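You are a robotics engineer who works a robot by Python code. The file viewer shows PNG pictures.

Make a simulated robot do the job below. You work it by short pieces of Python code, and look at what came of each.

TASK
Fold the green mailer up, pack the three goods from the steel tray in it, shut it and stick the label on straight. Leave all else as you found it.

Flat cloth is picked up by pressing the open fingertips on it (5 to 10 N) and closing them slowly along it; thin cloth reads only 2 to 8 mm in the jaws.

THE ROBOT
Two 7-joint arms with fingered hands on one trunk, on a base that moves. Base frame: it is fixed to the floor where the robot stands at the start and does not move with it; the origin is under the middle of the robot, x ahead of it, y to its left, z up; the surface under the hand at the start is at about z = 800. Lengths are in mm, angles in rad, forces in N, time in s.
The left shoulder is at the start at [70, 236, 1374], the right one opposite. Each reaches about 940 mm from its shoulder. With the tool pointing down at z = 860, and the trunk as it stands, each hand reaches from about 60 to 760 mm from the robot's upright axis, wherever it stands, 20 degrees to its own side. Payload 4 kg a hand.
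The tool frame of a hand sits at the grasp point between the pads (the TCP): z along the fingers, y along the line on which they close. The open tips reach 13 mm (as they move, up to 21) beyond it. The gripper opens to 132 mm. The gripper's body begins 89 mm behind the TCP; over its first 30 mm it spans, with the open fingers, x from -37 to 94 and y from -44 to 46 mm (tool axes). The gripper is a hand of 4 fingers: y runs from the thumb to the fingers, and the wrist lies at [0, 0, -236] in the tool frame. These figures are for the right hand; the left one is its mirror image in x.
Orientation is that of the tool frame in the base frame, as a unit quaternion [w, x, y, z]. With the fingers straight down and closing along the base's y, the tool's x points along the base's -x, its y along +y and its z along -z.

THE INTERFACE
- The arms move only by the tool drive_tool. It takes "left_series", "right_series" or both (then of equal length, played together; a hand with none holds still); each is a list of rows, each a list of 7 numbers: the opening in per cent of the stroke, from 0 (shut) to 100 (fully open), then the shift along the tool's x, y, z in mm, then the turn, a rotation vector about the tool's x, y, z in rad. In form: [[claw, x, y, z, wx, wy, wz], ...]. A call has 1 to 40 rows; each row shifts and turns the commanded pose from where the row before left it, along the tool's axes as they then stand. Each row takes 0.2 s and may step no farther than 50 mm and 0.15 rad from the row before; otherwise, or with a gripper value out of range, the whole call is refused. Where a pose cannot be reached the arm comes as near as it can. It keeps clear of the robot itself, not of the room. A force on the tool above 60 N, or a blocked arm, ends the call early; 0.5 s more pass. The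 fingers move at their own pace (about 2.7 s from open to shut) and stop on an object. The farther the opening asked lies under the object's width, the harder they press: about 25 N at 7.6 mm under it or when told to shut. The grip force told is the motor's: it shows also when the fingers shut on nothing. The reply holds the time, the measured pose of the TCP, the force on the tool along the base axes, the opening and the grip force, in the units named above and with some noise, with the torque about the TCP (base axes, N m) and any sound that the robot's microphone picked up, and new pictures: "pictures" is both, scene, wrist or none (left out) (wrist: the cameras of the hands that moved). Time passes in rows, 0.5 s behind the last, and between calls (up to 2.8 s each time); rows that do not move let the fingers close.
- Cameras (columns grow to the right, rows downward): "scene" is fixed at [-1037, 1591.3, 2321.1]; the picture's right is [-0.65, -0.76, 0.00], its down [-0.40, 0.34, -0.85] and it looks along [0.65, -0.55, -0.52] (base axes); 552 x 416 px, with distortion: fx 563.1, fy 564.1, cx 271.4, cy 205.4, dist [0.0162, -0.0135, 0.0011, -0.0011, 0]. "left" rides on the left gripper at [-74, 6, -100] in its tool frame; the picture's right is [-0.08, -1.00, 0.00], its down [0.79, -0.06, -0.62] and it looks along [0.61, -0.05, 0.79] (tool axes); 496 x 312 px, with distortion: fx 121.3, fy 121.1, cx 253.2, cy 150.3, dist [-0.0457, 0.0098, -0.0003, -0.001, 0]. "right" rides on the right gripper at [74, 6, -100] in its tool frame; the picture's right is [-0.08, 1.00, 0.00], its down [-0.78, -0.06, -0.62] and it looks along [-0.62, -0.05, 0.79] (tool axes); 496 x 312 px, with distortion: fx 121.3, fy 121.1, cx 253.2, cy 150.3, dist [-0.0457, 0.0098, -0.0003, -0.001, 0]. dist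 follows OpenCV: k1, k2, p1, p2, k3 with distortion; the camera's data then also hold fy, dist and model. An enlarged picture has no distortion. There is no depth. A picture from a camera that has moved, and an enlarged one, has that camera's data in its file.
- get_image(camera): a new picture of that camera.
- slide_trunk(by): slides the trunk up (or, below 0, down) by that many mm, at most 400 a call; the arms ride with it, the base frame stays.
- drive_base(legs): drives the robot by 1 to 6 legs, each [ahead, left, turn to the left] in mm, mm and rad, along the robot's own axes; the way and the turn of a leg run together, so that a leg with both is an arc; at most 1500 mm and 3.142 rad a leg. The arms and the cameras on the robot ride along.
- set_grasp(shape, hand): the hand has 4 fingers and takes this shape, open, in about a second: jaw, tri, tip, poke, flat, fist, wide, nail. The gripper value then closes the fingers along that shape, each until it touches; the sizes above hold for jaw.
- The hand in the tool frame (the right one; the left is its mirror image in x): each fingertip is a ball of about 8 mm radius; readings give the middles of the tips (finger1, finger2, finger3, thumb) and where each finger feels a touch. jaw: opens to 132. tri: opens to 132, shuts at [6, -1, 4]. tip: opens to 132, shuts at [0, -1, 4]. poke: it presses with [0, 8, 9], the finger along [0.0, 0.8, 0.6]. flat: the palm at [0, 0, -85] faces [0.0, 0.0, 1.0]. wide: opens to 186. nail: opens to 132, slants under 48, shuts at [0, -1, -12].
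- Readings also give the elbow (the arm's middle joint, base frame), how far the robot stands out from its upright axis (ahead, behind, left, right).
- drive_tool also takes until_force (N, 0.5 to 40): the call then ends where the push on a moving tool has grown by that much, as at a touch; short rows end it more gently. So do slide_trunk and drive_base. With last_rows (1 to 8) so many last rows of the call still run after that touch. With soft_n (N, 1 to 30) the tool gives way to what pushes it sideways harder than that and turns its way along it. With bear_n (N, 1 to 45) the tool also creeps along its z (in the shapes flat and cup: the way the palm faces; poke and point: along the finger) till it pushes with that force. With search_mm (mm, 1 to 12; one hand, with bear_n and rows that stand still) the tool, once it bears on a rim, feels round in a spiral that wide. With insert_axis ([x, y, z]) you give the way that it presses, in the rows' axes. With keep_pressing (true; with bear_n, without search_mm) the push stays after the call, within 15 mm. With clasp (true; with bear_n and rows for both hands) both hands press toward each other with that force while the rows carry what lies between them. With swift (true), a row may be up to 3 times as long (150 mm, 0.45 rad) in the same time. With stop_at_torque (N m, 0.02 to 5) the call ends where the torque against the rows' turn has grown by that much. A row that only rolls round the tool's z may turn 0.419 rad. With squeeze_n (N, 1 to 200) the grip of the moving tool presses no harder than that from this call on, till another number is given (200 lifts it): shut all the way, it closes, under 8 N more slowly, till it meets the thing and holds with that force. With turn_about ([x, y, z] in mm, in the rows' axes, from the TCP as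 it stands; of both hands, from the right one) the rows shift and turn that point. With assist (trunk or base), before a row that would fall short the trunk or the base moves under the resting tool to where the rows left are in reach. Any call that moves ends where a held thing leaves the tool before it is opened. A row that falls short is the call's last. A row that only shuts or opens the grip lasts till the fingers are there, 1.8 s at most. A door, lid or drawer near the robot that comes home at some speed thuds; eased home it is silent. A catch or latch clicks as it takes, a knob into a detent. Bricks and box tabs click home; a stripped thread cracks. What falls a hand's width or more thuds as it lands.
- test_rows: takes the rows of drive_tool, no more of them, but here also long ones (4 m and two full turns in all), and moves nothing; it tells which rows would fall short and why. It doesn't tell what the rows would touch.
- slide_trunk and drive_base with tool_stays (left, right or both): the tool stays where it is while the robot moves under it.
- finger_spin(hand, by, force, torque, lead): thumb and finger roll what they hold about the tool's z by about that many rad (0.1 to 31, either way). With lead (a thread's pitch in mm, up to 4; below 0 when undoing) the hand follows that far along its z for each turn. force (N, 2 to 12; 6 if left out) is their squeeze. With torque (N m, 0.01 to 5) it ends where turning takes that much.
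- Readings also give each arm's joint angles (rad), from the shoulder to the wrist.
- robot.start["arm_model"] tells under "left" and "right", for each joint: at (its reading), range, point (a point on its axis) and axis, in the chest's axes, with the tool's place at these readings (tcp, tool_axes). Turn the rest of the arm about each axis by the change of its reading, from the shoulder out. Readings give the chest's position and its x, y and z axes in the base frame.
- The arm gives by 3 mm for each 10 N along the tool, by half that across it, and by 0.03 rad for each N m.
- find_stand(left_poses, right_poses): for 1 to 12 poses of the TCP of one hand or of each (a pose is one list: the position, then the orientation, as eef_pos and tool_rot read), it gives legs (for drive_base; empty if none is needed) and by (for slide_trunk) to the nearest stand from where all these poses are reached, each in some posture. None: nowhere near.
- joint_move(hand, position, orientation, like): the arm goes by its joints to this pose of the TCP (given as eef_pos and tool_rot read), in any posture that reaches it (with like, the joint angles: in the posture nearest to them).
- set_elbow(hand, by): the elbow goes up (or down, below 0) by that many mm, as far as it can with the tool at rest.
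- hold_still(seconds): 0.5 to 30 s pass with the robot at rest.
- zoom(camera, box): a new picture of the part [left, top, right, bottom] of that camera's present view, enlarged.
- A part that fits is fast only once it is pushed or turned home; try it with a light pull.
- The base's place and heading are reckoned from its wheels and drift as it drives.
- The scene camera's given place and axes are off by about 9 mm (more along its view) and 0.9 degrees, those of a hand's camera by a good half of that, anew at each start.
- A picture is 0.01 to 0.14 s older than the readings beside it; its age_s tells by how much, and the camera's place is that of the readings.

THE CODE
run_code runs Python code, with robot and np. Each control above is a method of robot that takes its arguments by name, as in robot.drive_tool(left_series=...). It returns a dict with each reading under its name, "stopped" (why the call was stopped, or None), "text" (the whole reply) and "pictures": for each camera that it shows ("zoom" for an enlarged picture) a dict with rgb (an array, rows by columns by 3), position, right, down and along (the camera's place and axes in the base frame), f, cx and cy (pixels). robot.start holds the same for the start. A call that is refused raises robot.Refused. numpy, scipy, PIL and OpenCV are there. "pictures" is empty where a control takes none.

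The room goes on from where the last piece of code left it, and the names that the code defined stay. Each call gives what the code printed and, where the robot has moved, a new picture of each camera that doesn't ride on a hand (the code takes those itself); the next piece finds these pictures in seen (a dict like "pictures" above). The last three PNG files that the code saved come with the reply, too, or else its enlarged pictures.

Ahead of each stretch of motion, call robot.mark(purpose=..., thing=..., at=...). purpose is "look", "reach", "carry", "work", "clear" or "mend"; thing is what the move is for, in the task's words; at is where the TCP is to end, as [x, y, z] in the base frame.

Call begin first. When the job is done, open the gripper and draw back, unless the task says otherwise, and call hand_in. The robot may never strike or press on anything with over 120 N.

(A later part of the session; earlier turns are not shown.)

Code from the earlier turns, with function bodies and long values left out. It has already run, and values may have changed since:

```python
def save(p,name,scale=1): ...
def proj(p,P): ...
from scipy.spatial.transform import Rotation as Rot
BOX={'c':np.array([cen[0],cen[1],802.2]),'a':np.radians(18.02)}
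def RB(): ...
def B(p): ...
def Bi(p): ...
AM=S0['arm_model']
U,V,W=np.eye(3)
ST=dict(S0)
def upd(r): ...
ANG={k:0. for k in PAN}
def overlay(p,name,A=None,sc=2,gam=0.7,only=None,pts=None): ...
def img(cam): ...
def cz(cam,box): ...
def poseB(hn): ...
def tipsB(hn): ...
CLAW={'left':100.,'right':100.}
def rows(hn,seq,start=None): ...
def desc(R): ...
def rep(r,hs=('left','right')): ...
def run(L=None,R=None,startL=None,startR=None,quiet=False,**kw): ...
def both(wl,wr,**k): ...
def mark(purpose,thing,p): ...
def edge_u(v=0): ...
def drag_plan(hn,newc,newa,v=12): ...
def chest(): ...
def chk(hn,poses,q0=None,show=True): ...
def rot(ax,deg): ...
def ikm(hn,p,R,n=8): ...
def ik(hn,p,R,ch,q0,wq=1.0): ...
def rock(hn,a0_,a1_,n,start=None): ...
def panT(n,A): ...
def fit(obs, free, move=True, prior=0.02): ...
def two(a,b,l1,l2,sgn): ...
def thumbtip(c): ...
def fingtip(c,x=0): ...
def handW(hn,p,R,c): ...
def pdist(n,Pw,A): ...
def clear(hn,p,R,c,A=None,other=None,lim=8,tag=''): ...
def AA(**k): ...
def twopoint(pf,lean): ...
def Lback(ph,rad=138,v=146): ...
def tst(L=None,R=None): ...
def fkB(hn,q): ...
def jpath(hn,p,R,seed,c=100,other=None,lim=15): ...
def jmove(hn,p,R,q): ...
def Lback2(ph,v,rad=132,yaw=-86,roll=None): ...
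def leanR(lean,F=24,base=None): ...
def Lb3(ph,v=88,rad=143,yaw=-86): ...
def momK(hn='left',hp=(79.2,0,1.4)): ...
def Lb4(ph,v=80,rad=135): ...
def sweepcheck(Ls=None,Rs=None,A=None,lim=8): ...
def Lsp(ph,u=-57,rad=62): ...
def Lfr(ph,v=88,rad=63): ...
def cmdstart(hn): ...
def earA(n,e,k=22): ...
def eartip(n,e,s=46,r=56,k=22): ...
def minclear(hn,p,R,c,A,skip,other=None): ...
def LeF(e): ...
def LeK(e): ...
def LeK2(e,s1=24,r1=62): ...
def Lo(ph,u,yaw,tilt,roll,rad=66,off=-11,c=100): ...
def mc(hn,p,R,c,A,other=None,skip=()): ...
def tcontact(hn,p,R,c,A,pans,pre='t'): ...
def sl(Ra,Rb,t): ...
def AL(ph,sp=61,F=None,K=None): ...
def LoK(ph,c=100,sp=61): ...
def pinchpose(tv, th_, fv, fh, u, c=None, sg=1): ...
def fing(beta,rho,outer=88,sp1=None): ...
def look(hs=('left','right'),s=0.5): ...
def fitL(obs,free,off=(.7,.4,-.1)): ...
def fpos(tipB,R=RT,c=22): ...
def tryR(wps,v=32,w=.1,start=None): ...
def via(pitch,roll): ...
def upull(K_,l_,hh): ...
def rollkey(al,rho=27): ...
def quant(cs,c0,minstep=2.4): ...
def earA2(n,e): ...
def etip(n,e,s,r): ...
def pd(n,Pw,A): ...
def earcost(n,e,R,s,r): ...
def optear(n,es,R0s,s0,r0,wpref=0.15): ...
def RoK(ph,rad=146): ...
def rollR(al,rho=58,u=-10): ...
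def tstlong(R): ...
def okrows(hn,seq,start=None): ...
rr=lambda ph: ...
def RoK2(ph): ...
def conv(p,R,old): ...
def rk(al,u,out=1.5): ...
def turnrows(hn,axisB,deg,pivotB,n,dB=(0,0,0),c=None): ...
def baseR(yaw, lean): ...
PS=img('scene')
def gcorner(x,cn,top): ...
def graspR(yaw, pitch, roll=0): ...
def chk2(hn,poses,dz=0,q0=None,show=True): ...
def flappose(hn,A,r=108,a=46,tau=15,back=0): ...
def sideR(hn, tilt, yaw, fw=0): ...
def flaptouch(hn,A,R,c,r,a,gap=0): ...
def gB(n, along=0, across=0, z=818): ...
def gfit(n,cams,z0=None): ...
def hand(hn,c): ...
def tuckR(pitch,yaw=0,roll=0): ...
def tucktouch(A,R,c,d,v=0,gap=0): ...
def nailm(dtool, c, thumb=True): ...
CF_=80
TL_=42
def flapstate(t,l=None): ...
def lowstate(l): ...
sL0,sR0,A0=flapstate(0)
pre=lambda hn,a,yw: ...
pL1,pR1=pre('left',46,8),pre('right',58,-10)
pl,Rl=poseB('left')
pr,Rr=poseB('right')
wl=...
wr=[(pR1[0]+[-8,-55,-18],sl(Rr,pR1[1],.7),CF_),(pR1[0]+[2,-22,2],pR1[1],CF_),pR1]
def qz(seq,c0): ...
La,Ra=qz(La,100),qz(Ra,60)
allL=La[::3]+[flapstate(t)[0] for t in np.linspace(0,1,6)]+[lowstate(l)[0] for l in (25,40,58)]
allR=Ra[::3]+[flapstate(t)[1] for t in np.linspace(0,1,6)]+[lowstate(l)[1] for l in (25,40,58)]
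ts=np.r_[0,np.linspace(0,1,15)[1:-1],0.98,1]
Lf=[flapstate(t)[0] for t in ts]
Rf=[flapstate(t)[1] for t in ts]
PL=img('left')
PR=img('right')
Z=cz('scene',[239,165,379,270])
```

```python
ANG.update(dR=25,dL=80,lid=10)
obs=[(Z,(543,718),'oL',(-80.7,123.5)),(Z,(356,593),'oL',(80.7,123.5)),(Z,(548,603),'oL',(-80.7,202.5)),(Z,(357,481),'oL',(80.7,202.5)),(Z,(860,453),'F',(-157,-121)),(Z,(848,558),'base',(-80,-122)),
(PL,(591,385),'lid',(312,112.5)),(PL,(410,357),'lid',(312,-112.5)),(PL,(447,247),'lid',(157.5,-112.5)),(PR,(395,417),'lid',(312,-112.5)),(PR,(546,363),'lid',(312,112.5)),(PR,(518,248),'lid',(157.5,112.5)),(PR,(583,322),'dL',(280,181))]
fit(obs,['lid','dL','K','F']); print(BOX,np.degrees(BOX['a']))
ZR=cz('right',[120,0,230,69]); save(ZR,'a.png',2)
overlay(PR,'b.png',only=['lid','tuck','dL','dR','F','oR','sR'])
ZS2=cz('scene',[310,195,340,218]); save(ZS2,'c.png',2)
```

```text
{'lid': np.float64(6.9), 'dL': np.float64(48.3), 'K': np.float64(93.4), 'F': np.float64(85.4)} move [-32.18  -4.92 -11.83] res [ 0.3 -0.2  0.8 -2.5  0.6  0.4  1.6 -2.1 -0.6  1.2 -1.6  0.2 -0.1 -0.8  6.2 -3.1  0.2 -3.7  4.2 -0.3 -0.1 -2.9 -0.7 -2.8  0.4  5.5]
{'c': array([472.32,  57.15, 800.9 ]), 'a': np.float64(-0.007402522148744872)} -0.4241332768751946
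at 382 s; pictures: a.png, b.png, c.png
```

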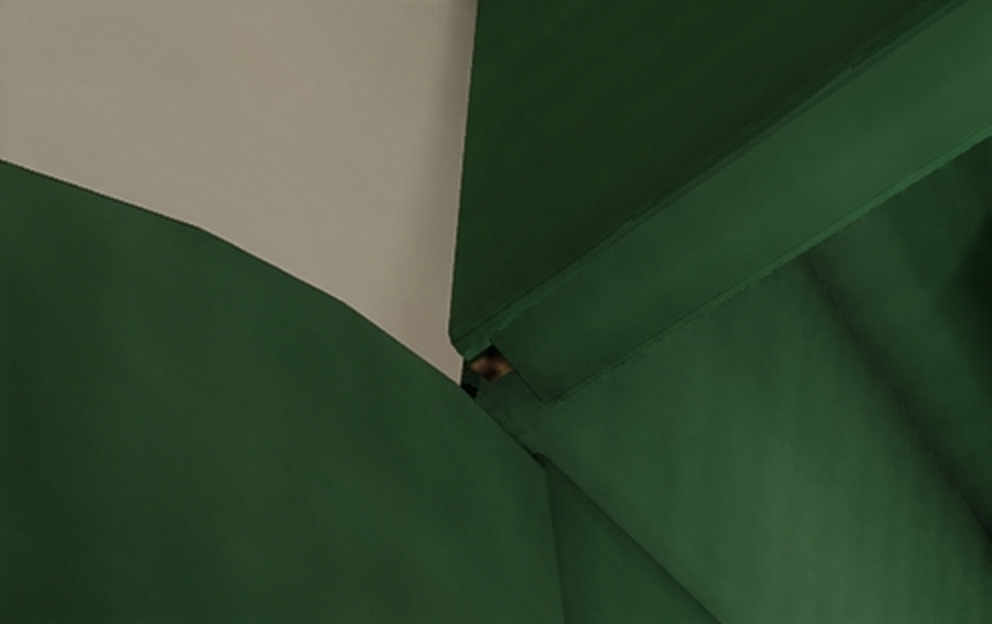

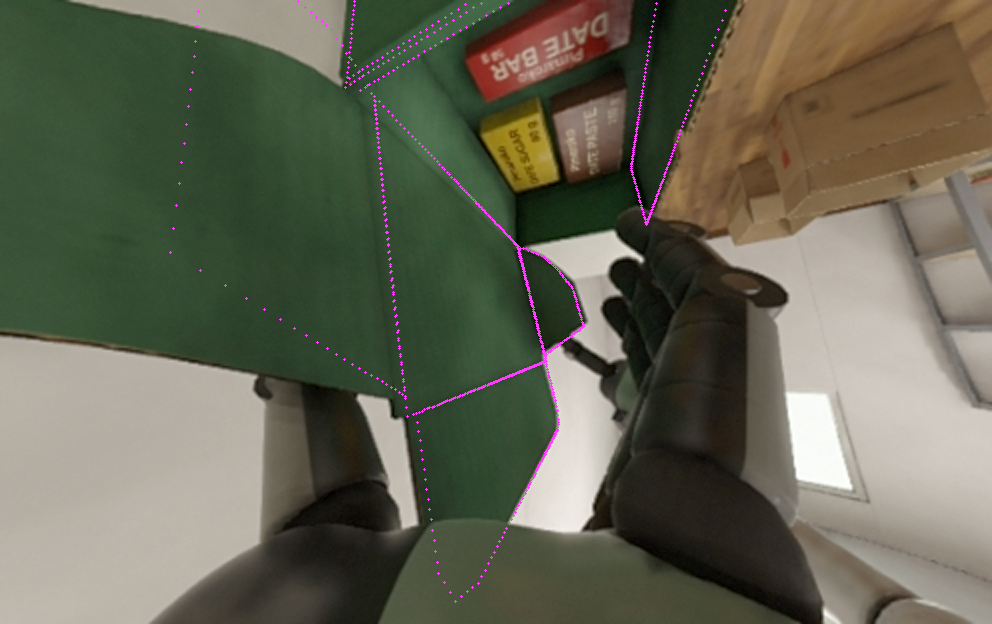

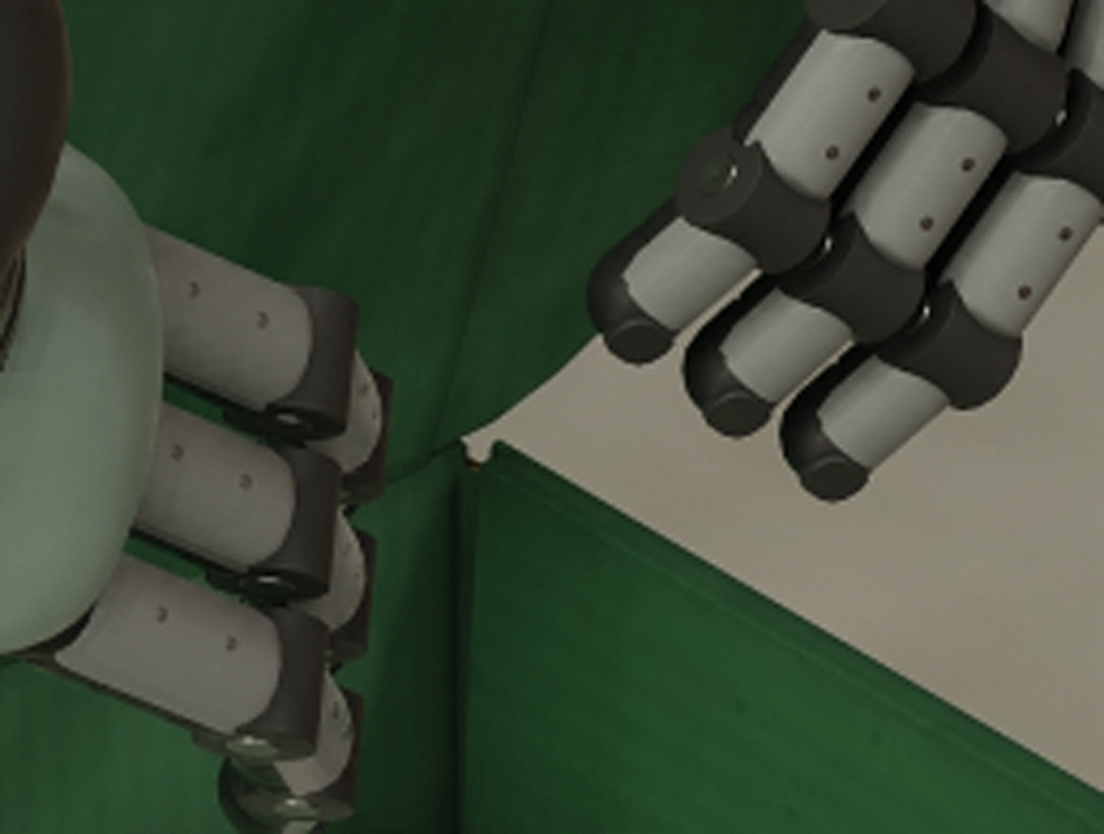

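```python
print(poseB('left')[0],desc(poseB('left')[1]),poseB('right')[0],desc(poseB('right')[1]),tipsB('left')[3],tipsB('right')[3])
BOX0={'c':BOX['c'].copy(),'a':BOX['a']}
def setbox(x,y,deg): BOX['c']=np.array([x,y,800.9]); BOX['a']=np.radians(deg)
def margin(hn,q):
    rg=np.array(AM[hn]['range']); return np.minimum(q-rg[:,0],rg[:,1]-q).min()
cp,cR=chest()
for bx,by in ((530,60),(570,65),(610,70)):
  for dz in (0,80):
    for tau in (5,15):
      setbox(bx,by,7); out=[]
      for hn,k,f0 in (('right','dR',0),('left','dL',43)):
        q=np.array(ST[hn+'_joint angles']); o=[]
        for f,l in [(f0,8),(60,8),(96,8),(96,20),(96,30),(96,38),(96,46),(96,54)]:
            p,R=flappose(hn,AA(**{k:f,'lid':l,'K':84}),r=112,a=48,tau=tau); q,e,el=ik(hn,B(p),RB()@R,(cp+[0,0,dz],cR),q); o.append('%.2f'%margin(hn,q) if e<1 else 'X')
        out.append(' '.join(o))
      print(bx,dz,tau,' | '.join(out))
BOX.update(c=BOX0['c'].copy(),a=BOX0['a'])
```

```text
[ -5.1   92.92 183.4 ] z[ 0.44 -0.5  -0.74] y[-0.75 -0.66  0.  ] [ 23.75 -76.18 178.8 ] z[ 0.21  0.64 -0.74] y[-0.95  0.31  0.  ] [ 43.39 133.47 181.35] [ 84.19 -94.01 177.07]
530 0 5 0.36 0.34 0.34 0.33 0.28 0.20 X X | 0.36 0.35 0.34 0.33 0.28 0.19 X X
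530 0 15 0.43 0.38 0.32 0.29 0.18 X X 0.12 | 0.43 0.38 0.32 0.29 0.18 X X 0.11
530 80 5 0.40 0.36 0.34 0.35 0.33 0.44 0.28 0.21 | 0.40 0.37 0.34 0.35 0.30 0.47 0.39 0.27
530 80 15 0.49 0.43 0.32 0.31 0.44 0.40 0.30 0.19 | 0.51 0.43 0.32 0.29 0.46 0.49 0.35 0.19
570 0 5 0.36 0.35 0.34 0.35 0.31 0.26 0.11 X | 0.37 0.36 0.34 0.35 0.31 0.25 0.10 X
570 0 15 0.43 0.39 0.33 0.31 0.24 0.09 X 0.23 | 0.44 0.40 0.33 0.31 0.23 0.08 X 0.22
570 80 5 0.41 0.37 0.35 0.37 0.39 0.52 0.28 0.07 | 0.40 0.38 0.35 0.37 0.37 0.55 0.35 0.15
570 80 15 0.49 0.45 0.34 0.36 0.52 0.32 0.17 0.16 | 0.51 0.45 0.33 0.34 0.53 0.41 0.25 0.20
610 0 5 0.36 0.35 0.34 0.36 0.35 0.32 0.44 0.32 | 0.37 0.36 0.34 0.36 0.34 0.30 0.44 0.43
610 0 15 0.43 0.40 0.33 0.34 0.30 0.44 0.43 0.31 | 0.45 0.41 0.33 0.33 0.28 0.16 0.48 0.35
610 80 5 0.40 0.37 0.35 0.40 0.45 0.62 0.56 0.44 | 0.40 0.38 0.35 0.39 0.42 0.64 0.52 0.40
610 80 15 0.49 0.45 0.35 0.41 0.62 0.47 0.06 0.03 | 0.52 0.46 0.35 0.39 0.64 0.48 0.14 0.08
at 382 s; pictures: none, as the robot has not moved
```

```python
Anow=AA(dR=2,dL=50,lid=9,K=91); ANG.update(K=84,lid=8,dR=0,dL=43,F=84)
TAU=8; RP_=112; AP_=48
gL,gR=flappose('left',ANG,RP_,AP_,TAU),flappose('right',ANG,RP_,AP_,TAU)
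print(gL[0],desc(gL[1]),gR[0],desc(gR[1]))
pl,Rl=poseB('left'); pr,Rr=poseB('right')
wr=[(pr+[14,-16,6],sl(Rr,gR[1],.12),80),(np.array([62,-130,190.]),sl(Rr,gR[1],.55),72),(gR[0]+[-3,0,3],gR[1],45)]
wl=[(pl+[12,10,2],sl(Rl,gL[1],.12),80),(np.array([30,125,190.]),sl(Rl,gL[1],.55),72),(gL[0]+[0,0,3],gL[1],45)]
La,Ra=both(wl,wr,v=14,w=.08); La,Ra=qz(La,80),qz(Ra,80)
print(len(La),tst(La,Ra))
for i,(a,b) in enumerate(zip(La,Ra)): print(i,a[2].__round__(),mc('left',*a,ANG,other=b),mc('right',*b,ANG,other=a),mc('right',*b,Anow))
```

```text
[ 50.03 146.92 190.03] z[ 0.13 -0.1  -0.99] y[-0.73 -0.68 -0.03] [  82.48 -160.5   191.17] z[ 0.03  0.14 -0.99] y[-1.    0.   -0.03]
12 every row is in reach
0 80 (0.4, ('dL', np.str_('t1'))) (-9.9, ('lid', np.str_('t0'))) (2.2, ('dR', np.str_('t2')))
1 80 (-7.7, ('dL', np.str_('t1'))) (-10.8, ('dR', np.str_('t1'))) (10.0, ('dR', np.str_('t2')))
2 80 (-9.3, ('dL', np.str_('t1'))) (-6.6, ('dR', np.str_('t1'))) (13.6, ('tuck', np.str_('box')))
3 77 (-2.0, ('dL', np.str_('t1'))) (3.0, ('dR', np.str_('t1'))) (13.1, ('tuck', np.str_('box')))
4 77 (6.2, ('dL', np.str_('t1'))) (10.9, ('dR', np.str_('t1'))) (15.3, ('tuck', np.str_('box')))
5 72 (11.9, ('dL', np.str_('t1'))) (16.1, ('dR', np.str_('t1'))) (18.0, ('tuck', np.str_('box')))
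6 67 (16.7, ('dL', np.str_('t1'))) (20.4, ('dR', np.str_('t1'))) (20.8, ('tuck', np.str_('box')))
7 62 (20.9, ('dL', np.str_('t1'))) (22.8, ('dR', np.str_('t1'))) (23.5, ('tuck', np.str_('box')))
8 56 (23.8, ('dL', np.str_('ttip'))) (24.6, ('tuck', np.str_('box'))) (19.2, ('dR', np.str_('ftip')))
9 50 (21.3, ('tuck', np.str_('box'))) (22.6, ('tuck', np.str_('box'))) (11.9, ('dR', np.str_('ftip')))
10 50 (17.1, ('tuck', np.str_('box'))) (21.2, ('tuck', np.str_('box'))) (9.8, ('dR', np.str_('ftip')))
11 45 (15.5, ('tuck', np.str_('box'))) (20.6, ('tuck', np.str_('box'))) (4.8, ('dR', np.str_('ftip')))
at 382 s; pictures: scene
```

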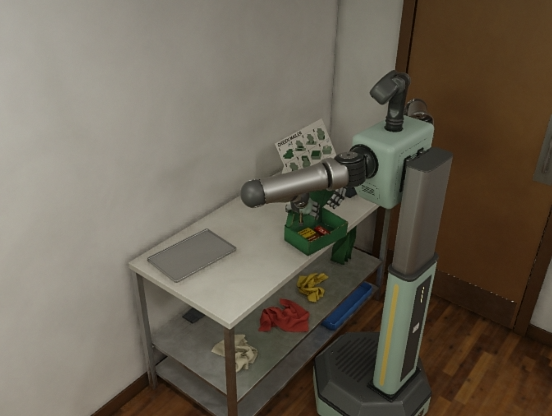

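```python
mark('mend','dust flaps of the green mailer',gR[0])
r=run(La,Ra)
if not r['stopped']:
    r=upd(robot.slide_trunk(by=80,tool_stays='both')); rep(r)
PL=img('left'); overlay(PL,'a.png',only=['lid','tuck','dL','dR','F','oL','sL'])
PR=img('right'); overlay(PR,'b.png',only=['lid','tuck','dL','dR','F','oR','sR'])
Z=cz('scene',[239,165,379,270]); overlay(Z,'c.png',only=['lid','tuck','dL','dR','F','oL'])
```

```text
t 384.5 stopped None
  left [ 48.6 144.6 190.8] z[ 0.13 -0.1  -0.99] y[-0.73 -0.68 -0.03] F [ 0.7  0.3 -0.3] T [ 0.    0.   -0.01] open 63.7 q [ 1.75  0.65 -2.06  2.11 -1.04 -0.17  0.45]
  right [  76.5 -159.3  194.5] z[ 0.04  0.14 -0.99] y[-1.   -0.   -0.04] F [-0.4 -0.   0.4] T [0.01 0.02 0.03] open 61.2 q [ 1.71  0.79 -1.99  2.11 -1.1  -0.09 -0.18]
   left joints allow a turn about the tool's z of : [3.491, -2.618]
   right joints allow a turn about the tool's z of : [3.142, -2.967]
t 386.2 stopped None
  left [ 48.9 146.8 189.1] z[ 0.13 -0.1  -0.99] y[-0.73 -0.68 -0.03] F [-0.1  0.7 -0.2] T [-0.04 -0.02 -0.03] open 59.7 q [ 1.59  0.61 -2.14  1.98 -0.9  -0.28  0.34]
  right [  77.5 -160.1  193.7] z[ 0.03  0.14 -0.99] y[-1.   -0.   -0.03] F [-0.   0.2 -0.5] T [-0.05 -0.04 -0.01] open 59.4 q [ 1.57  0.74 -2.08  1.99 -0.95 -0.2  -0.28]
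at 386 s; pictures: scene, a.png, b.png, c.png
```

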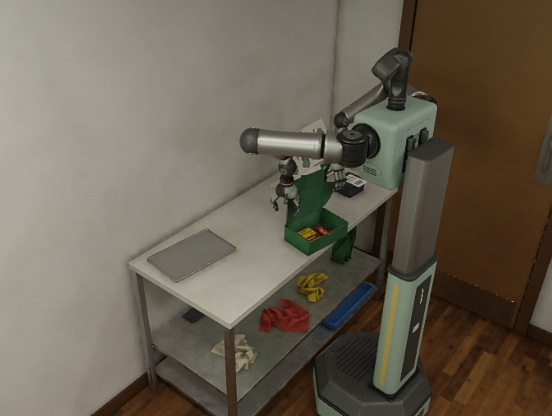

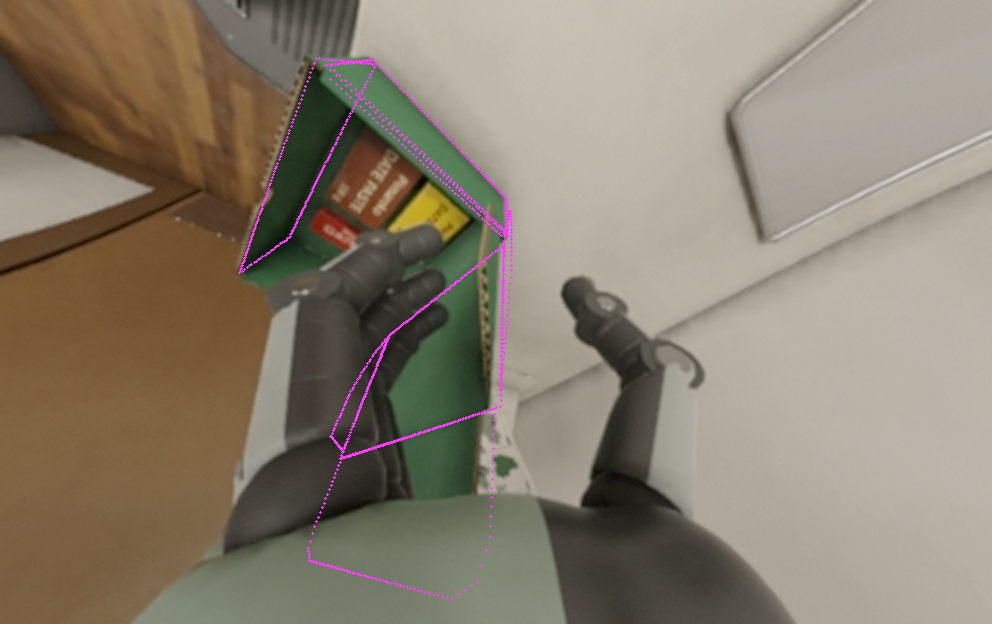

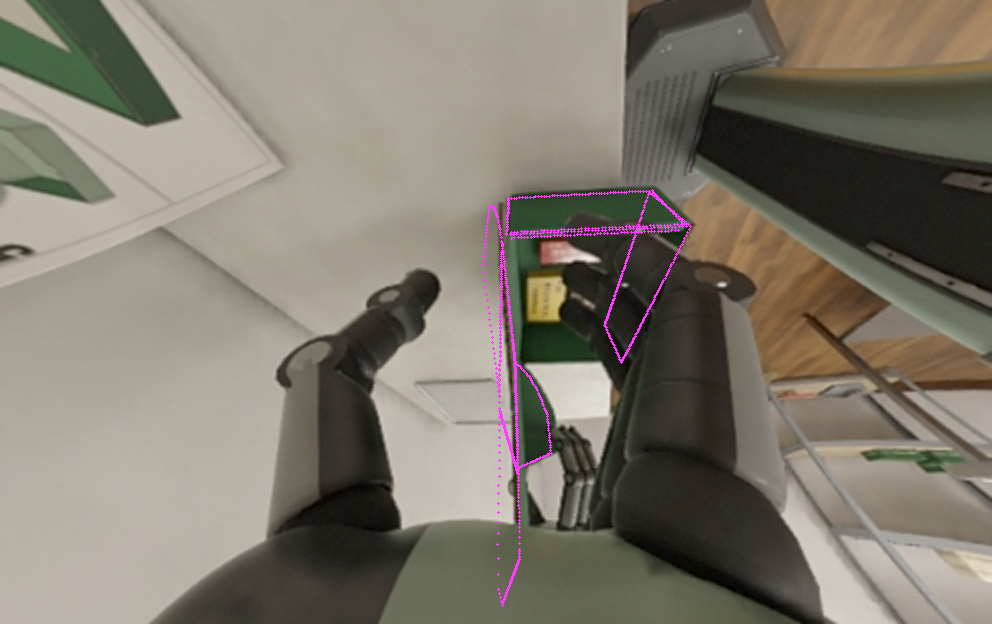

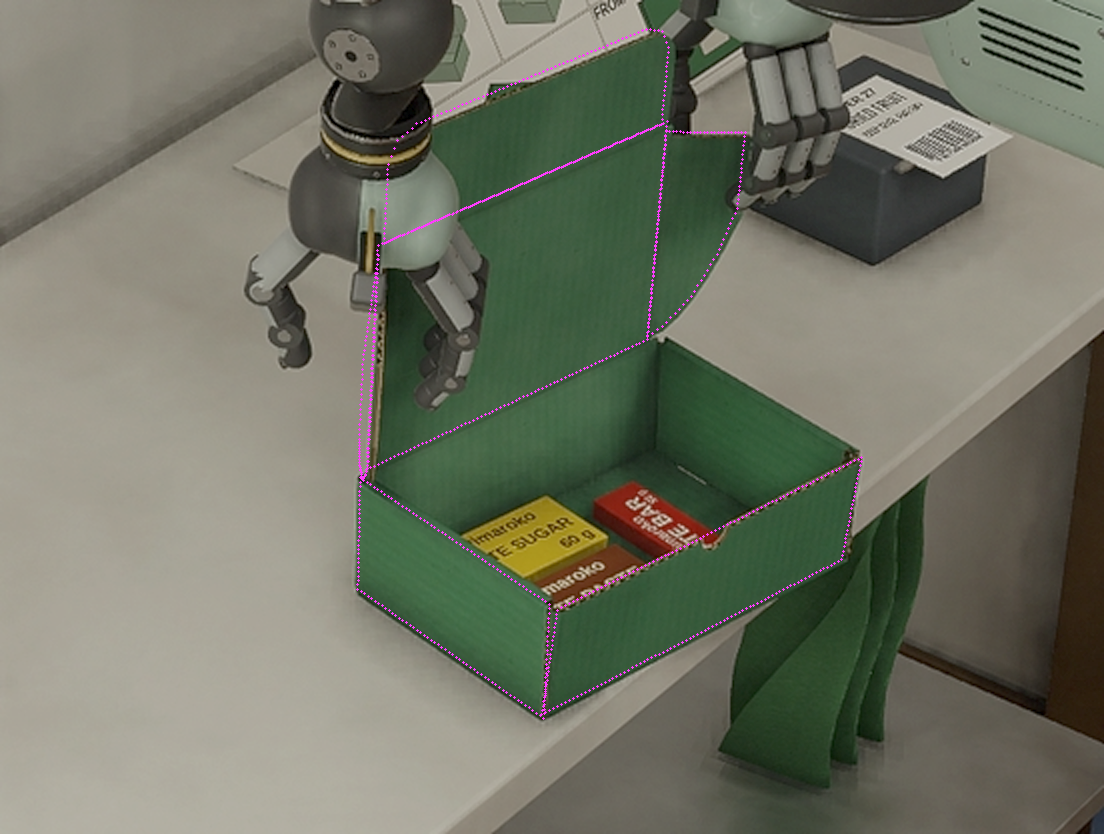

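```python
c=proj(PS,[700,-370,880])[0]; print(c); ZLab2=cz('scene',[333,166,373,200]); save(ZLab2,'a.png',2)
ZLa=cz('left',[170,85,330,260]); overlay(ZLa,'b.png',only=['lid','dL','sL'])
ZRa=cz('right',[170,85,350,260]); overlay(ZRa,'c.png',only=['lid','dL','dR','sR','oR'])
```

```text
[344.94 176.13]
at 386 s; pictures: a.png, b.png, c.png
```

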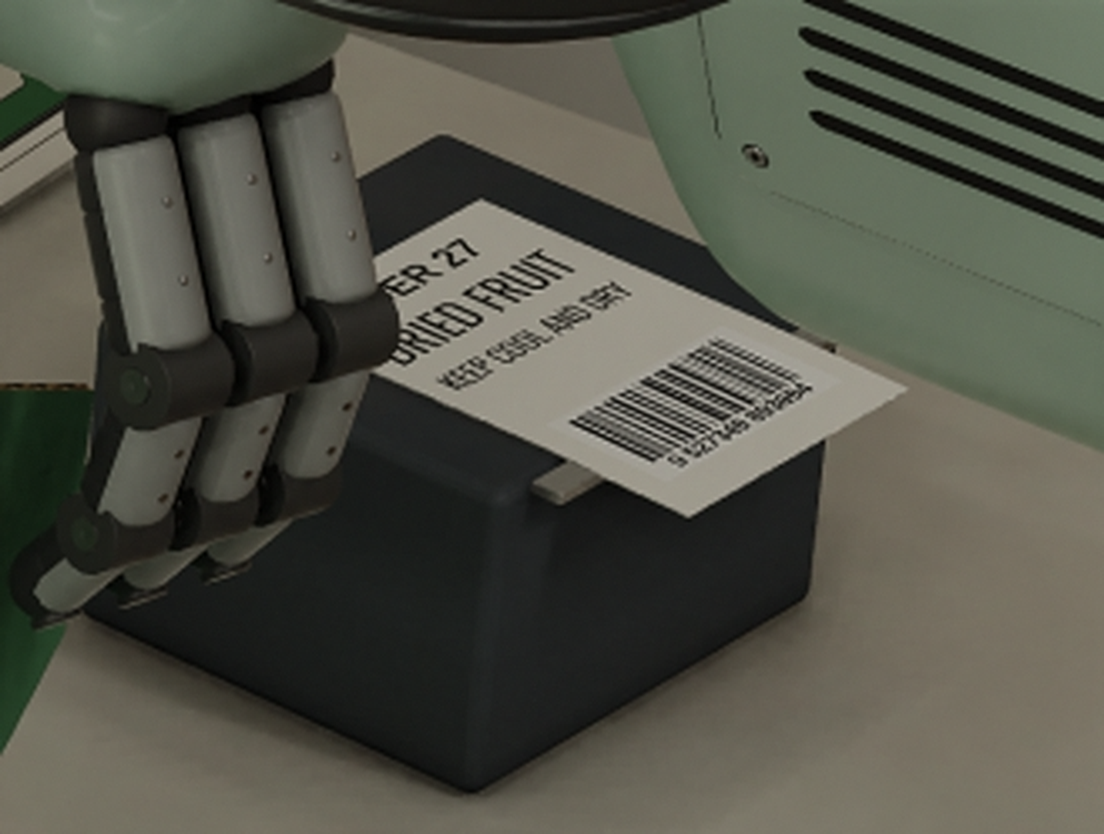

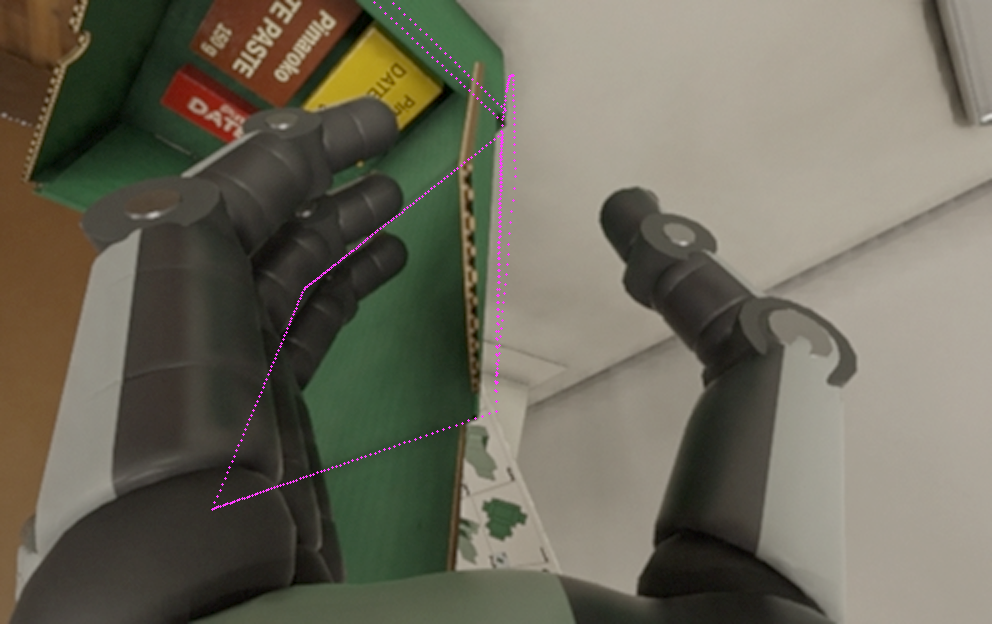

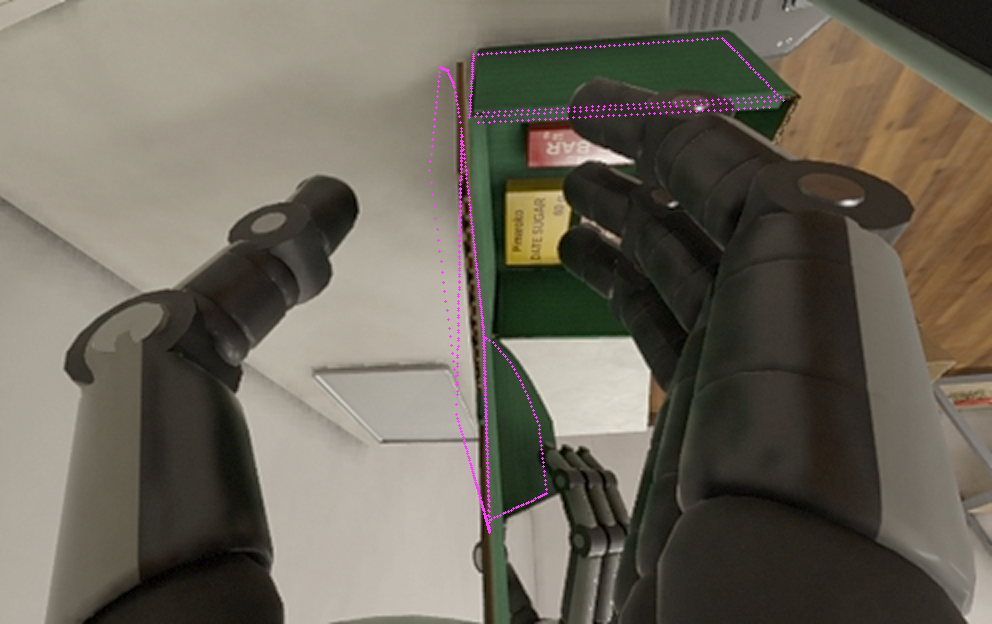

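```python
obs=[(Z,(543,718),'oL',(-80.7,123.5)),(Z,(356,593),'oL',(80.7,123.5)),(Z,(548,603),'oL',(-80.7,202.5)),(Z,(357,481),'oL',(80.7,202.5)),(Z,(860,453),'F',(-157,-121)),(Z,(848,558),'base',(-80,-122)),(Z,(748,133),'dR',(280,-181)),(Z,(668,126),'lid',(312,-112.5)),
(ZLa,(473,420),'lid',(312,112.5)),(ZLa,(462,165),'dL',(280,181)),(ZLa,(502,124),'oL',(80.7,202.5)),(ZLa,(28,180),'F',(-157,-121)),
(ZRa,(557,493),'dL',(280,181)),(ZRa,(503,518),'dL',(305,112.5)),(ZRa,(467,182),'dR',(280,-181)),(ZRa,(476,49),'oR',(80.7,-123.5)),(ZRa,(730,31),'oR',(-80.7,-123.5)),(ZRa,(492,337),'lid',(157.5,112.5))]
fit(obs,['lid','dL','dR','K','F']); print(BOX,np.degrees(BOX['a']))
gL,gR=flappose('left',ANG,RP_,AP_,TAU),flappose('right',ANG,RP_,AP_,TAU)
for hn,g in (('left',gL),('right',gR)):
    p,R=poseB(hn); print(hn,((g[0]-p)@R).round(1),np.degrees(Rot.from_matrix(R.T@g[1]).as_rotvec()).round(1))
overlay(ZLa,'b.png',only=['lid','dL','sL']); overlay(ZRa,'c.png',only=['lid','dL','dR','sR','oR'])
```

```text
{'lid': np.float64(1.8), 'dL': np.float64(48.1), 'dR': np.float64(-3.1), 'K': np.float64(89.8), 'F': np.float64(85.4)} move [-1.02 -0.79 -0.4 ] res [ 0.5 -0.2  2.  -2.9  0.9  0.4  2.7 -2.5  0.9  2.  -0.1  1.   3.1  0.5  6.4 -0.2  1.  -3.7  1.  -0.5  2.2 -2.6  2.  -0.4  3.1 -0.  -3.   1.8 -3.4 -3.8 -0.3
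  2.  -2.9  4.  -0.  -3.3]
{'c': array([471.29,  56.36, 800.9 ]), 'a': np.float64(-0.01444934094343379)} -0.8278862528043353
left [-2.9  9.4 -2.3] [ 0.  -0.2 -4.7]
right [2.  1.9 1.7] [-0.7 -0.1 -2.6]
at 386 s; pictures: b.png, c.png
```

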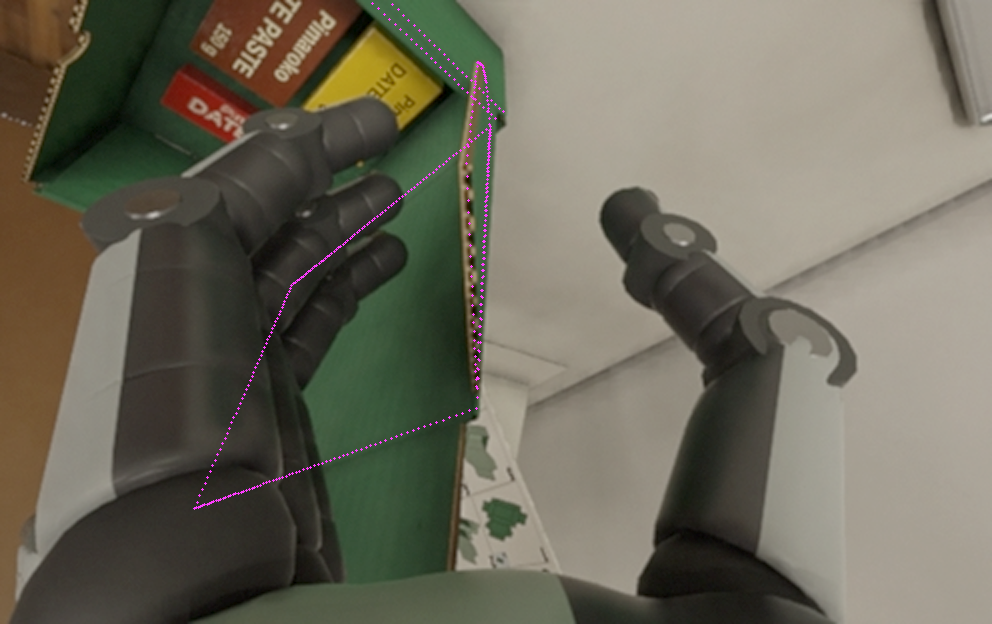

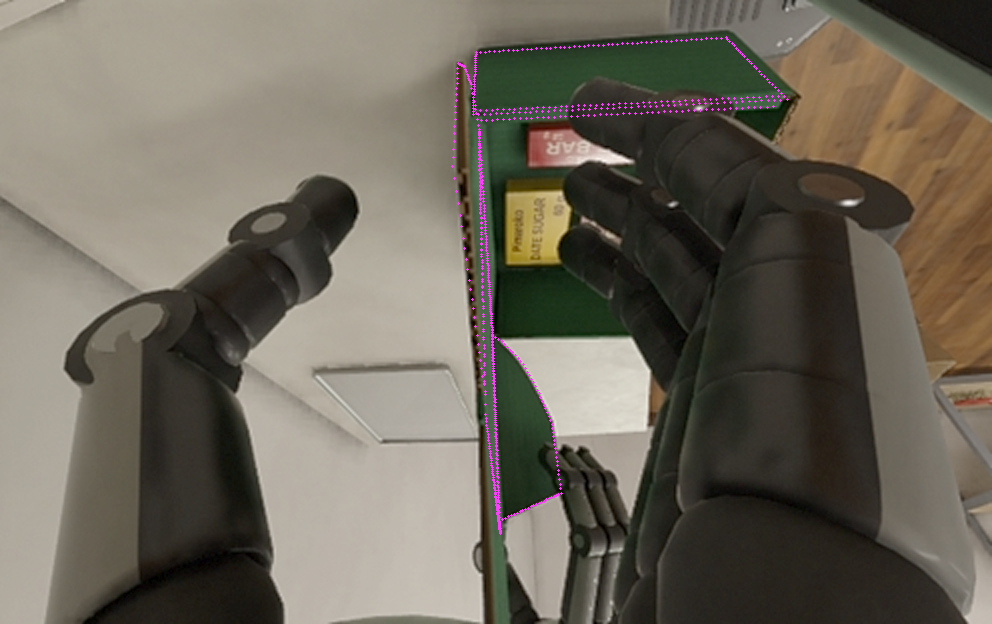

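```python
ANG.update(dR=-1.5,K=89,lid=2.7)
TAU=11; RP_=110; AP_=45
gL,gR=flappose('left',ANG,RP_,AP_,TAU),flappose('right',ANG,RP_,AP_,TAU)
La,Ra=both([(*gL,14)],[(*gR,14)],v=10,w=.06); La,Ra=qz(La,45),qz(Ra,45)
La+=[(*gL,0)]*3; Ra+=[(*gR,0)]*3
print(len(La),[round(a[2]) for a in La])
r=run(La,Ra,squeeze_n=10); look()
PL=img('left'); overlay(PL,'a.png',only=['lid','tuck','dL','dR','F','oL','sL'])
PR=img('right'); overlay(PR,'b.png',only=['lid','tuck','dL','dR','F','oR','sR'])
Z=cz('scene',[239,165,379,270]); overlay(Z,'c.png',only=['lid','tuck','dL','dR','F','oL'])
```

```text
10 [45, 39, 32, 26, 20, 20, 14, 0, 0, 0]
t 390.1 stopped None
  left [ 43.1 140.6 191. ] z[ 0.17 -0.13 -0.98] y[-0.67 -0.74 -0.02] F [0.2 0.  0. ] T [-0.02  0.03  0.04] open 0.3 q [ 1.57  0.64 -2.12  2.03 -0.87 -0.34  0.41]
  right [  76.9 -157.8  190. ] z[ 0.03  0.19 -0.98] y[-1.   -0.02 -0.03] F [ 0.1 -0.5  0. ] T [-0.01  0.02  0.01] open 0.0 q [ 1.55  0.79 -2.08  1.99 -0.9  -0.19 -0.35]
   left_mean force : [0.13, 0.19, 0.23]
   left_touch : [[-23.6, -0.8, 5.5], [-0.1, -1.1, 4.6], [22.2, -0.7, 4.7], [0.4, -3.6, 1.8]]
   right_mean force : [-0.44, -0.37, 0.11]
   right_touch : [[23.0, 0.6, 5.1], [0.3, 0.1, 5.3], [-23.4, -0.5, 4.9], [-0.6, -2.2, 2.7]]
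   left joints allow a turn about the tool's z of : [3.491, -2.618]
   right joints allow a turn about the tool's z of : [3.491, -2.793]
t 390.6 stopped None
  left [ 43.2 140.7 191. ] z[ 0.17 -0.13 -0.98] y[-0.67 -0.74 -0.02] F [0.7 0.8 0.6] T [-0.    0.02  0.02] open 0.2 q [ 1.57  0.64 -2.12  2.03 -0.87 -0.34  0.41]
  right [  76.9 -157.8  189.9] z[ 0.03  0.19 -0.98] y[-1.   -0.02 -0.03] F [ 0.   0.  -0.3] T [ 0.07 -0.01  0.01] open 0.0 q [ 1.55  0.79 -2.08  1.99 -0.9  -0.19 -0.35]
   left_mean force : [0.22, 0.26, -0.12]
   left_touch : [[-22.6, -0.5, 4.5], [0.0, -2.0, 5.7], [22.8, -1.4, 5.3], [-0.2, -4.4, 2.9]]
   right_mean force : [-0.15, -0.49, 0.4]
   right_touch : [[23.5, 1.3, 4.6], [-0.6, 0.2, 5.0], [-23.1, 0.0, 4.7], [0.1, -2.6, 2.7]]
left tips [[24.5, 150.9, 181.4], [40.9, 136.0, 185.7], [56.9, 120.3, 190.1], [50.6, 149.2, 188.6]] grip 10.5 meanF [ 0.2  0.3 -0.1]
right tips [[70.2, -179.1, 180.7], [70.2, -157.1, 185.1], [69.7, -134.1, 189.0], [85.7, -156.9, 187.5]] grip 10.2 meanF [-0.1 -0.5  0.4]
at 391 s; pictures: scene, a.png, b.png, c.png
```

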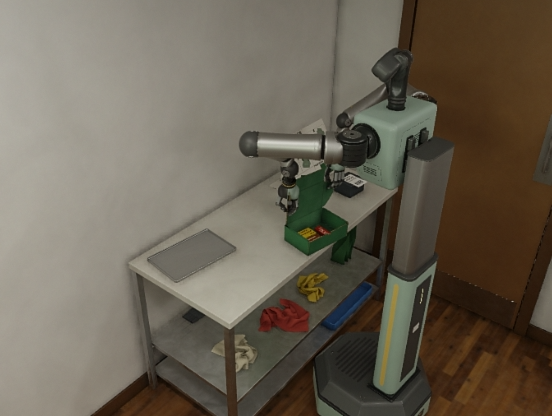

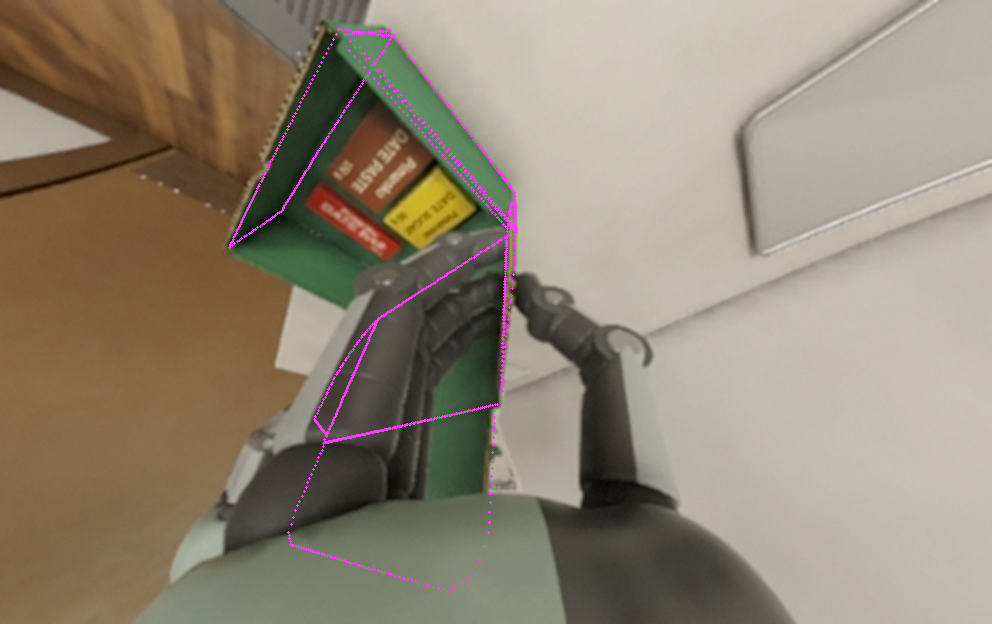

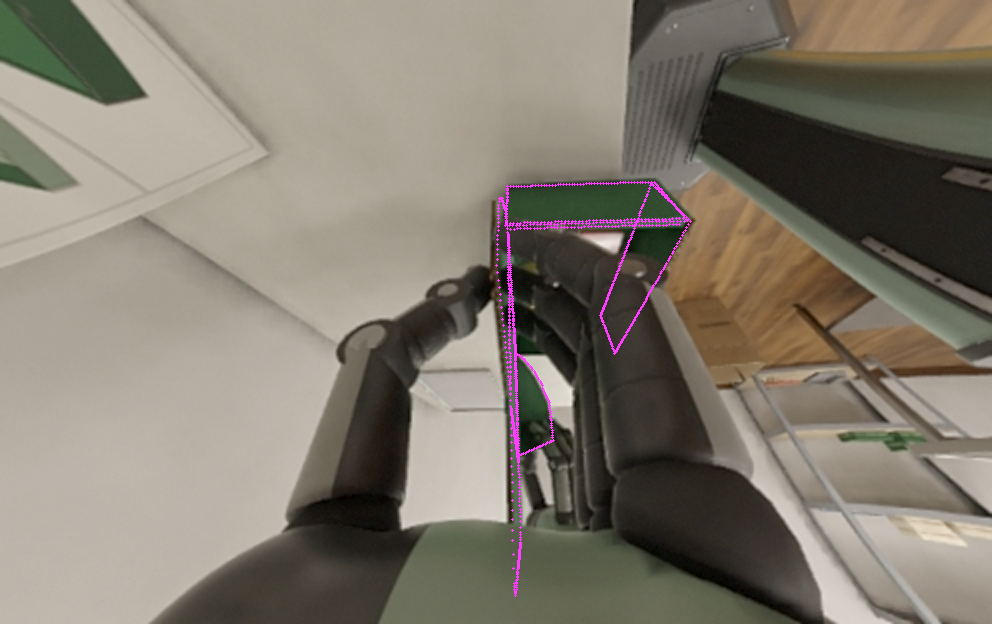

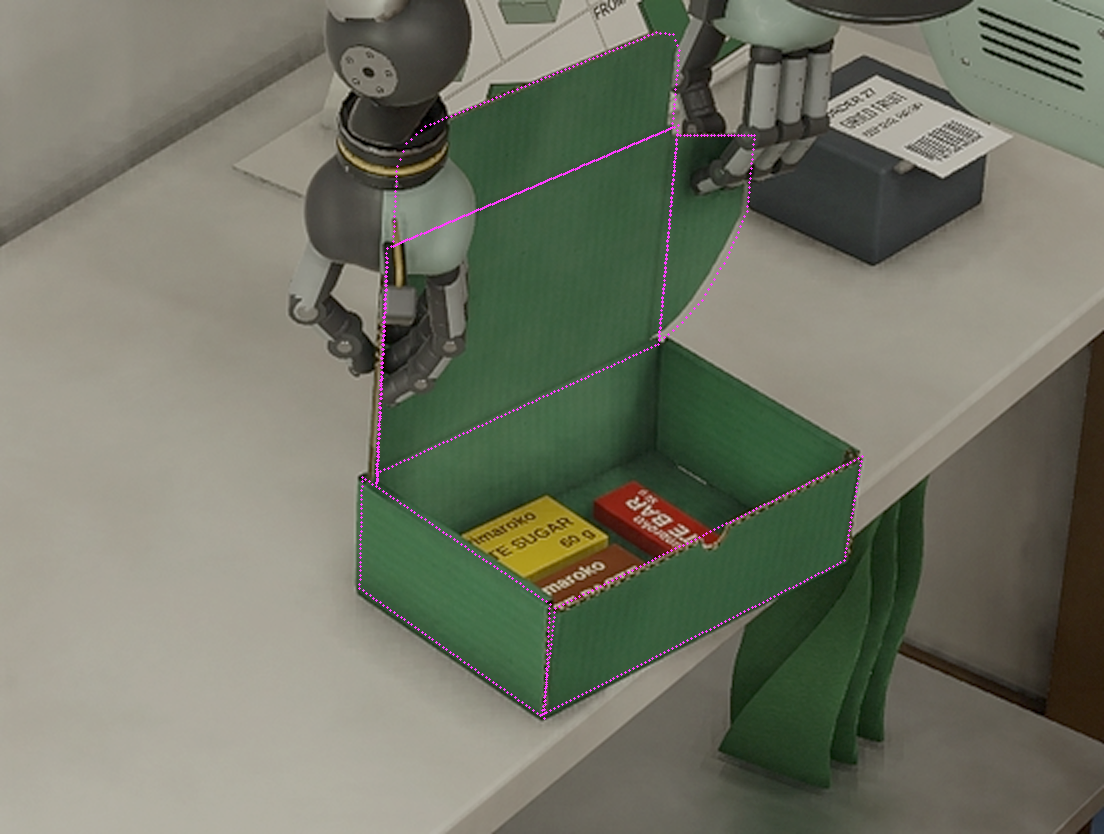

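```python
def holdrel(hn,n):
    Rm,t=panT(n,ANG); p,R=poseB(hn); return Rm.T@(p-t),Rm.T@R
HR={'left':holdrel('left','dL'),'right':holdrel('right','dR')}
def held(hn,n,A,c=None,a=None,H=None):
    Rm,t=panT(n,A); H=H or HR[hn]; p=Rm@H[0]+t; R=Rm@H[1]
    if c is not None:
        Q=rot(W,np.degrees(a)); p=Bi(c+Q@p); R=RB().T@Q@R
    return p,R,0
cA,aA=BOX['c'].copy(),BOX['a']; cN,aN=np.array([556,60,800.9]),np.radians(7.5); A1=dict(ANG)
def foldmove(t):
    s=t*t*(3-2*t)*.5+t*.5; k=min(1,t*3)
    A=AA(dR=A1['dR']+(97-A1['dR'])*s,dL=A1['dL']+(97-A1['dL'])*s,K=A1['K']+(87-A1['K'])*k,lid=A1['lid']+(1-A1['lid'])*k)
    c=cA+(cN-cA)*s; a=aA+(aN-aA)*s
    return held('left','dL',A,c,a),held('right','dR',A,c,a),A
N_=20; Lf=[foldmove(i/N_)[0] for i in range(1,N_+1)]; Rf=[foldmove(i/N_)[1] for i in range(1,N_+1)]
low=[(l,AA(dR=97,dL=97,K=89,lid=l)) for l in np.linspace(3,50,12)]
Ll=[held('left','dL',A,cN,aN) for l,A in low]; Rl_=[held('right','dR',A,cN,aN) for l,A in low]
print(okrows('left',Lf+Ll),okrows('right',Rf+Rl_)); print(robot.test_rows(left_series=rows('left',Lf+Ll),right_series=rows('right',Rf+Rl_))['text'][:600])
for t in (.5,.75,1):
    A=foldmove(t)[2]; a_,b_=held('left','dL',A),held('right','dR',A); print(t,mc('left',*a_,A,b_,skip=[('dL','')]),mc('right',*b_,A,a_,skip=[('dR','')]))
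for l,A in low[3::4]:
    a_,b_=held('left','dL',A),held('right','dR',A); print(l,mc('left',*a_,A,b_,skip=[('dL','')]),mc('right',*b_,A,a_,skip=[('dR','')]))
```

```text
(np.float64(11.0), np.float64(0.075)) (np.float64(10.9), np.float64(0.098))
every row is in reach
left fingertips at the last pose, as now bent (base frame): [[505.0, 151.0, 899.0], [516.0, 155.0, 919.0], [527.0, 159.0, 939.0], [511.0, 171.0, 918.0]]
right fingertips at the last pose, as now bent (base frame): [[530.0, -40.0, 898.0], [541.0, -41.0, 918.0], [553.0, -43.0, 937.0], [540.0, -57.0, 917.0]]
0.5 (12.2, ('tuck', np.str_('box'))) (13.9, ('lid', np.str_('ftip')))
0.75 (9.7, ('tuck', np.str_('box'))) (12.2, ('tuck', np.str_('box')))
1 (7.5, ('tuck', np.str_('box'))) (8.1, ('tuck', np.str_('box')))
15.818181818181817 (7.5, ('tuck', np.str_('box'))) (8.1, ('tuck', np.str_('box')))
32.90909090909091 (7.5, ('tuck', np.str_('box'))) (8.1, ('tuck', np.str_('box')))
50.0 (7.5, ('tuck', np.str_('box'))) (8.1, ('tuck', np.str_('box')))
at 391 s; pictures: scene
```

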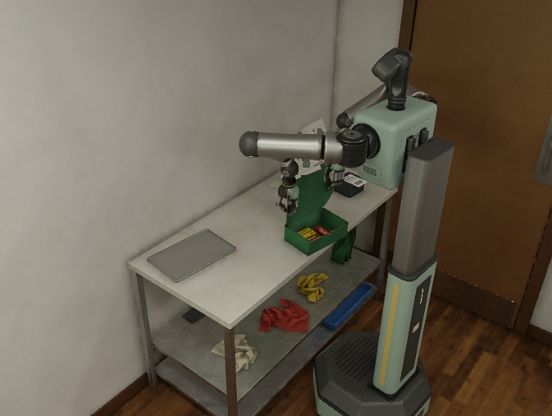

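```python
mark('work','dust flaps of the green mailer',Rf[-1][0])
r=run(Lf[:9],Rf[:9]); Fm=max(np.linalg.norm(ST['left_wrist_force']),np.linalg.norm(ST['right_wrist_force'])); print(r.get('left_touch'),r.get('right_touch'))
t_=.45
if not r['stopped'] and Fm<14:
    r=run(Lf[9:],Rf[9:],startL=Lf[8][:2],startR=Rf[8][:2]); t_=1
s_=t_*t_*(3-2*t_)*.5+t_*.5; ANG.update(foldmove(t_)[2]); BOX['c']=cA+(cN-cA)*s_; BOX['a']=aA+(aN-aA)*s_
PL=img('left'); overlay(PL,'a.png',only=['lid','tuck','dL','dR','F','oL','sL'])
PR=img('right'); overlay(PR,'b.png',only=['lid','tuck','dL','dR','F','oR','sR'])
Z=cz('scene',[239,150,379,255]); overlay(Z,'c.png',only=['lid','tuck','dL','dR','F','oL'])
```

```text
t 392.9 stopped None
  left [ 75.2 131.4 193.7] z[ 0.14 -0.06 -0.99] y[-0.28 -0.96  0.01] F [ 0.6  2.1 -0.5] T [0.02 0.03 0.03] open 0.0 q [ 1.55  0.53 -2.05  1.89 -1.   -0.28  0.88]
  right [ 104.5 -139.7  191.5] z[ 0.08  0.15 -0.99] y[-0.79  0.62  0.03] F [-0.1 -2.6 -0.2] T [-0.02 -0.03  0.1 ] open 0.0 q [ 1.49  0.72 -1.97  1.92 -0.98 -0.25  0.36]
   left_touch : [[-23.2, -1.2, 4.7], [0.0, -0.9, 5.1], [23.0, -2.2, 5.4], [0.3, -3.7, 3.0]]
   right_touch : [[22.1, -2.8, 5.4], [0.1, 0.7, 5.6], [-24.0, 1.6, 5.8], [0.8, -3.4, 3.3]]
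   left joints allow a turn about the tool's z of : [4.014, -2.269]
   right joints allow a turn about the tool's z of : [2.793, -3.491]
[[-23.2, -1.2, 4.7], [0.0, -0.9, 5.1], [23.0, -2.2, 5.4], [0.3, -3.7, 3.0]] [[22.1, -2.8, 5.4], [0.1, 0.7, 5.6], [-24.0, 1.6, 5.8], [0.8, -3.4, 3.3]]
t 395.6 stopped None
  left [112.5 116.9 192.4] z[ 0.15  0.04 -0.99] y[ 0.27 -0.96  0.  ] F [-1.9  1.1  2.2] T [-0.    0.05  0.01] open 0.0 q [ 1.49  0.39 -1.94  1.7  -1.16 -0.28  1.44]
  right [143.3 -92.8 191.3] z[ 0.15 -0.   -0.99] y[-0.02  1.   -0.01] F [-1.5 -1.1  2. ] T [-0.01  0.06  0.05] open 0.0 q [ 1.42  0.46 -1.84  1.7  -1.22 -0.34  1.33]
   left_touch : [[-22.7, -1.7, 4.7], [0.8, -0.1, 4.6], [23.4, -0.9, 4.7], [-0.1, -5.0, 2.9]]
   right_touch : [[22.4, -0.3, 4.9], [0.2, -0.2, 4.6], [-23.3, -0.2, 5.5], [-0.3, -2.9, 3.2]]
   left joints allow a turn about the tool's z of : [4.712, -1.571]
   right joints allow a turn about the tool's z of : [1.745, -4.538]
at 396 s; pictures: scene, a.png, b.png, c.png
```

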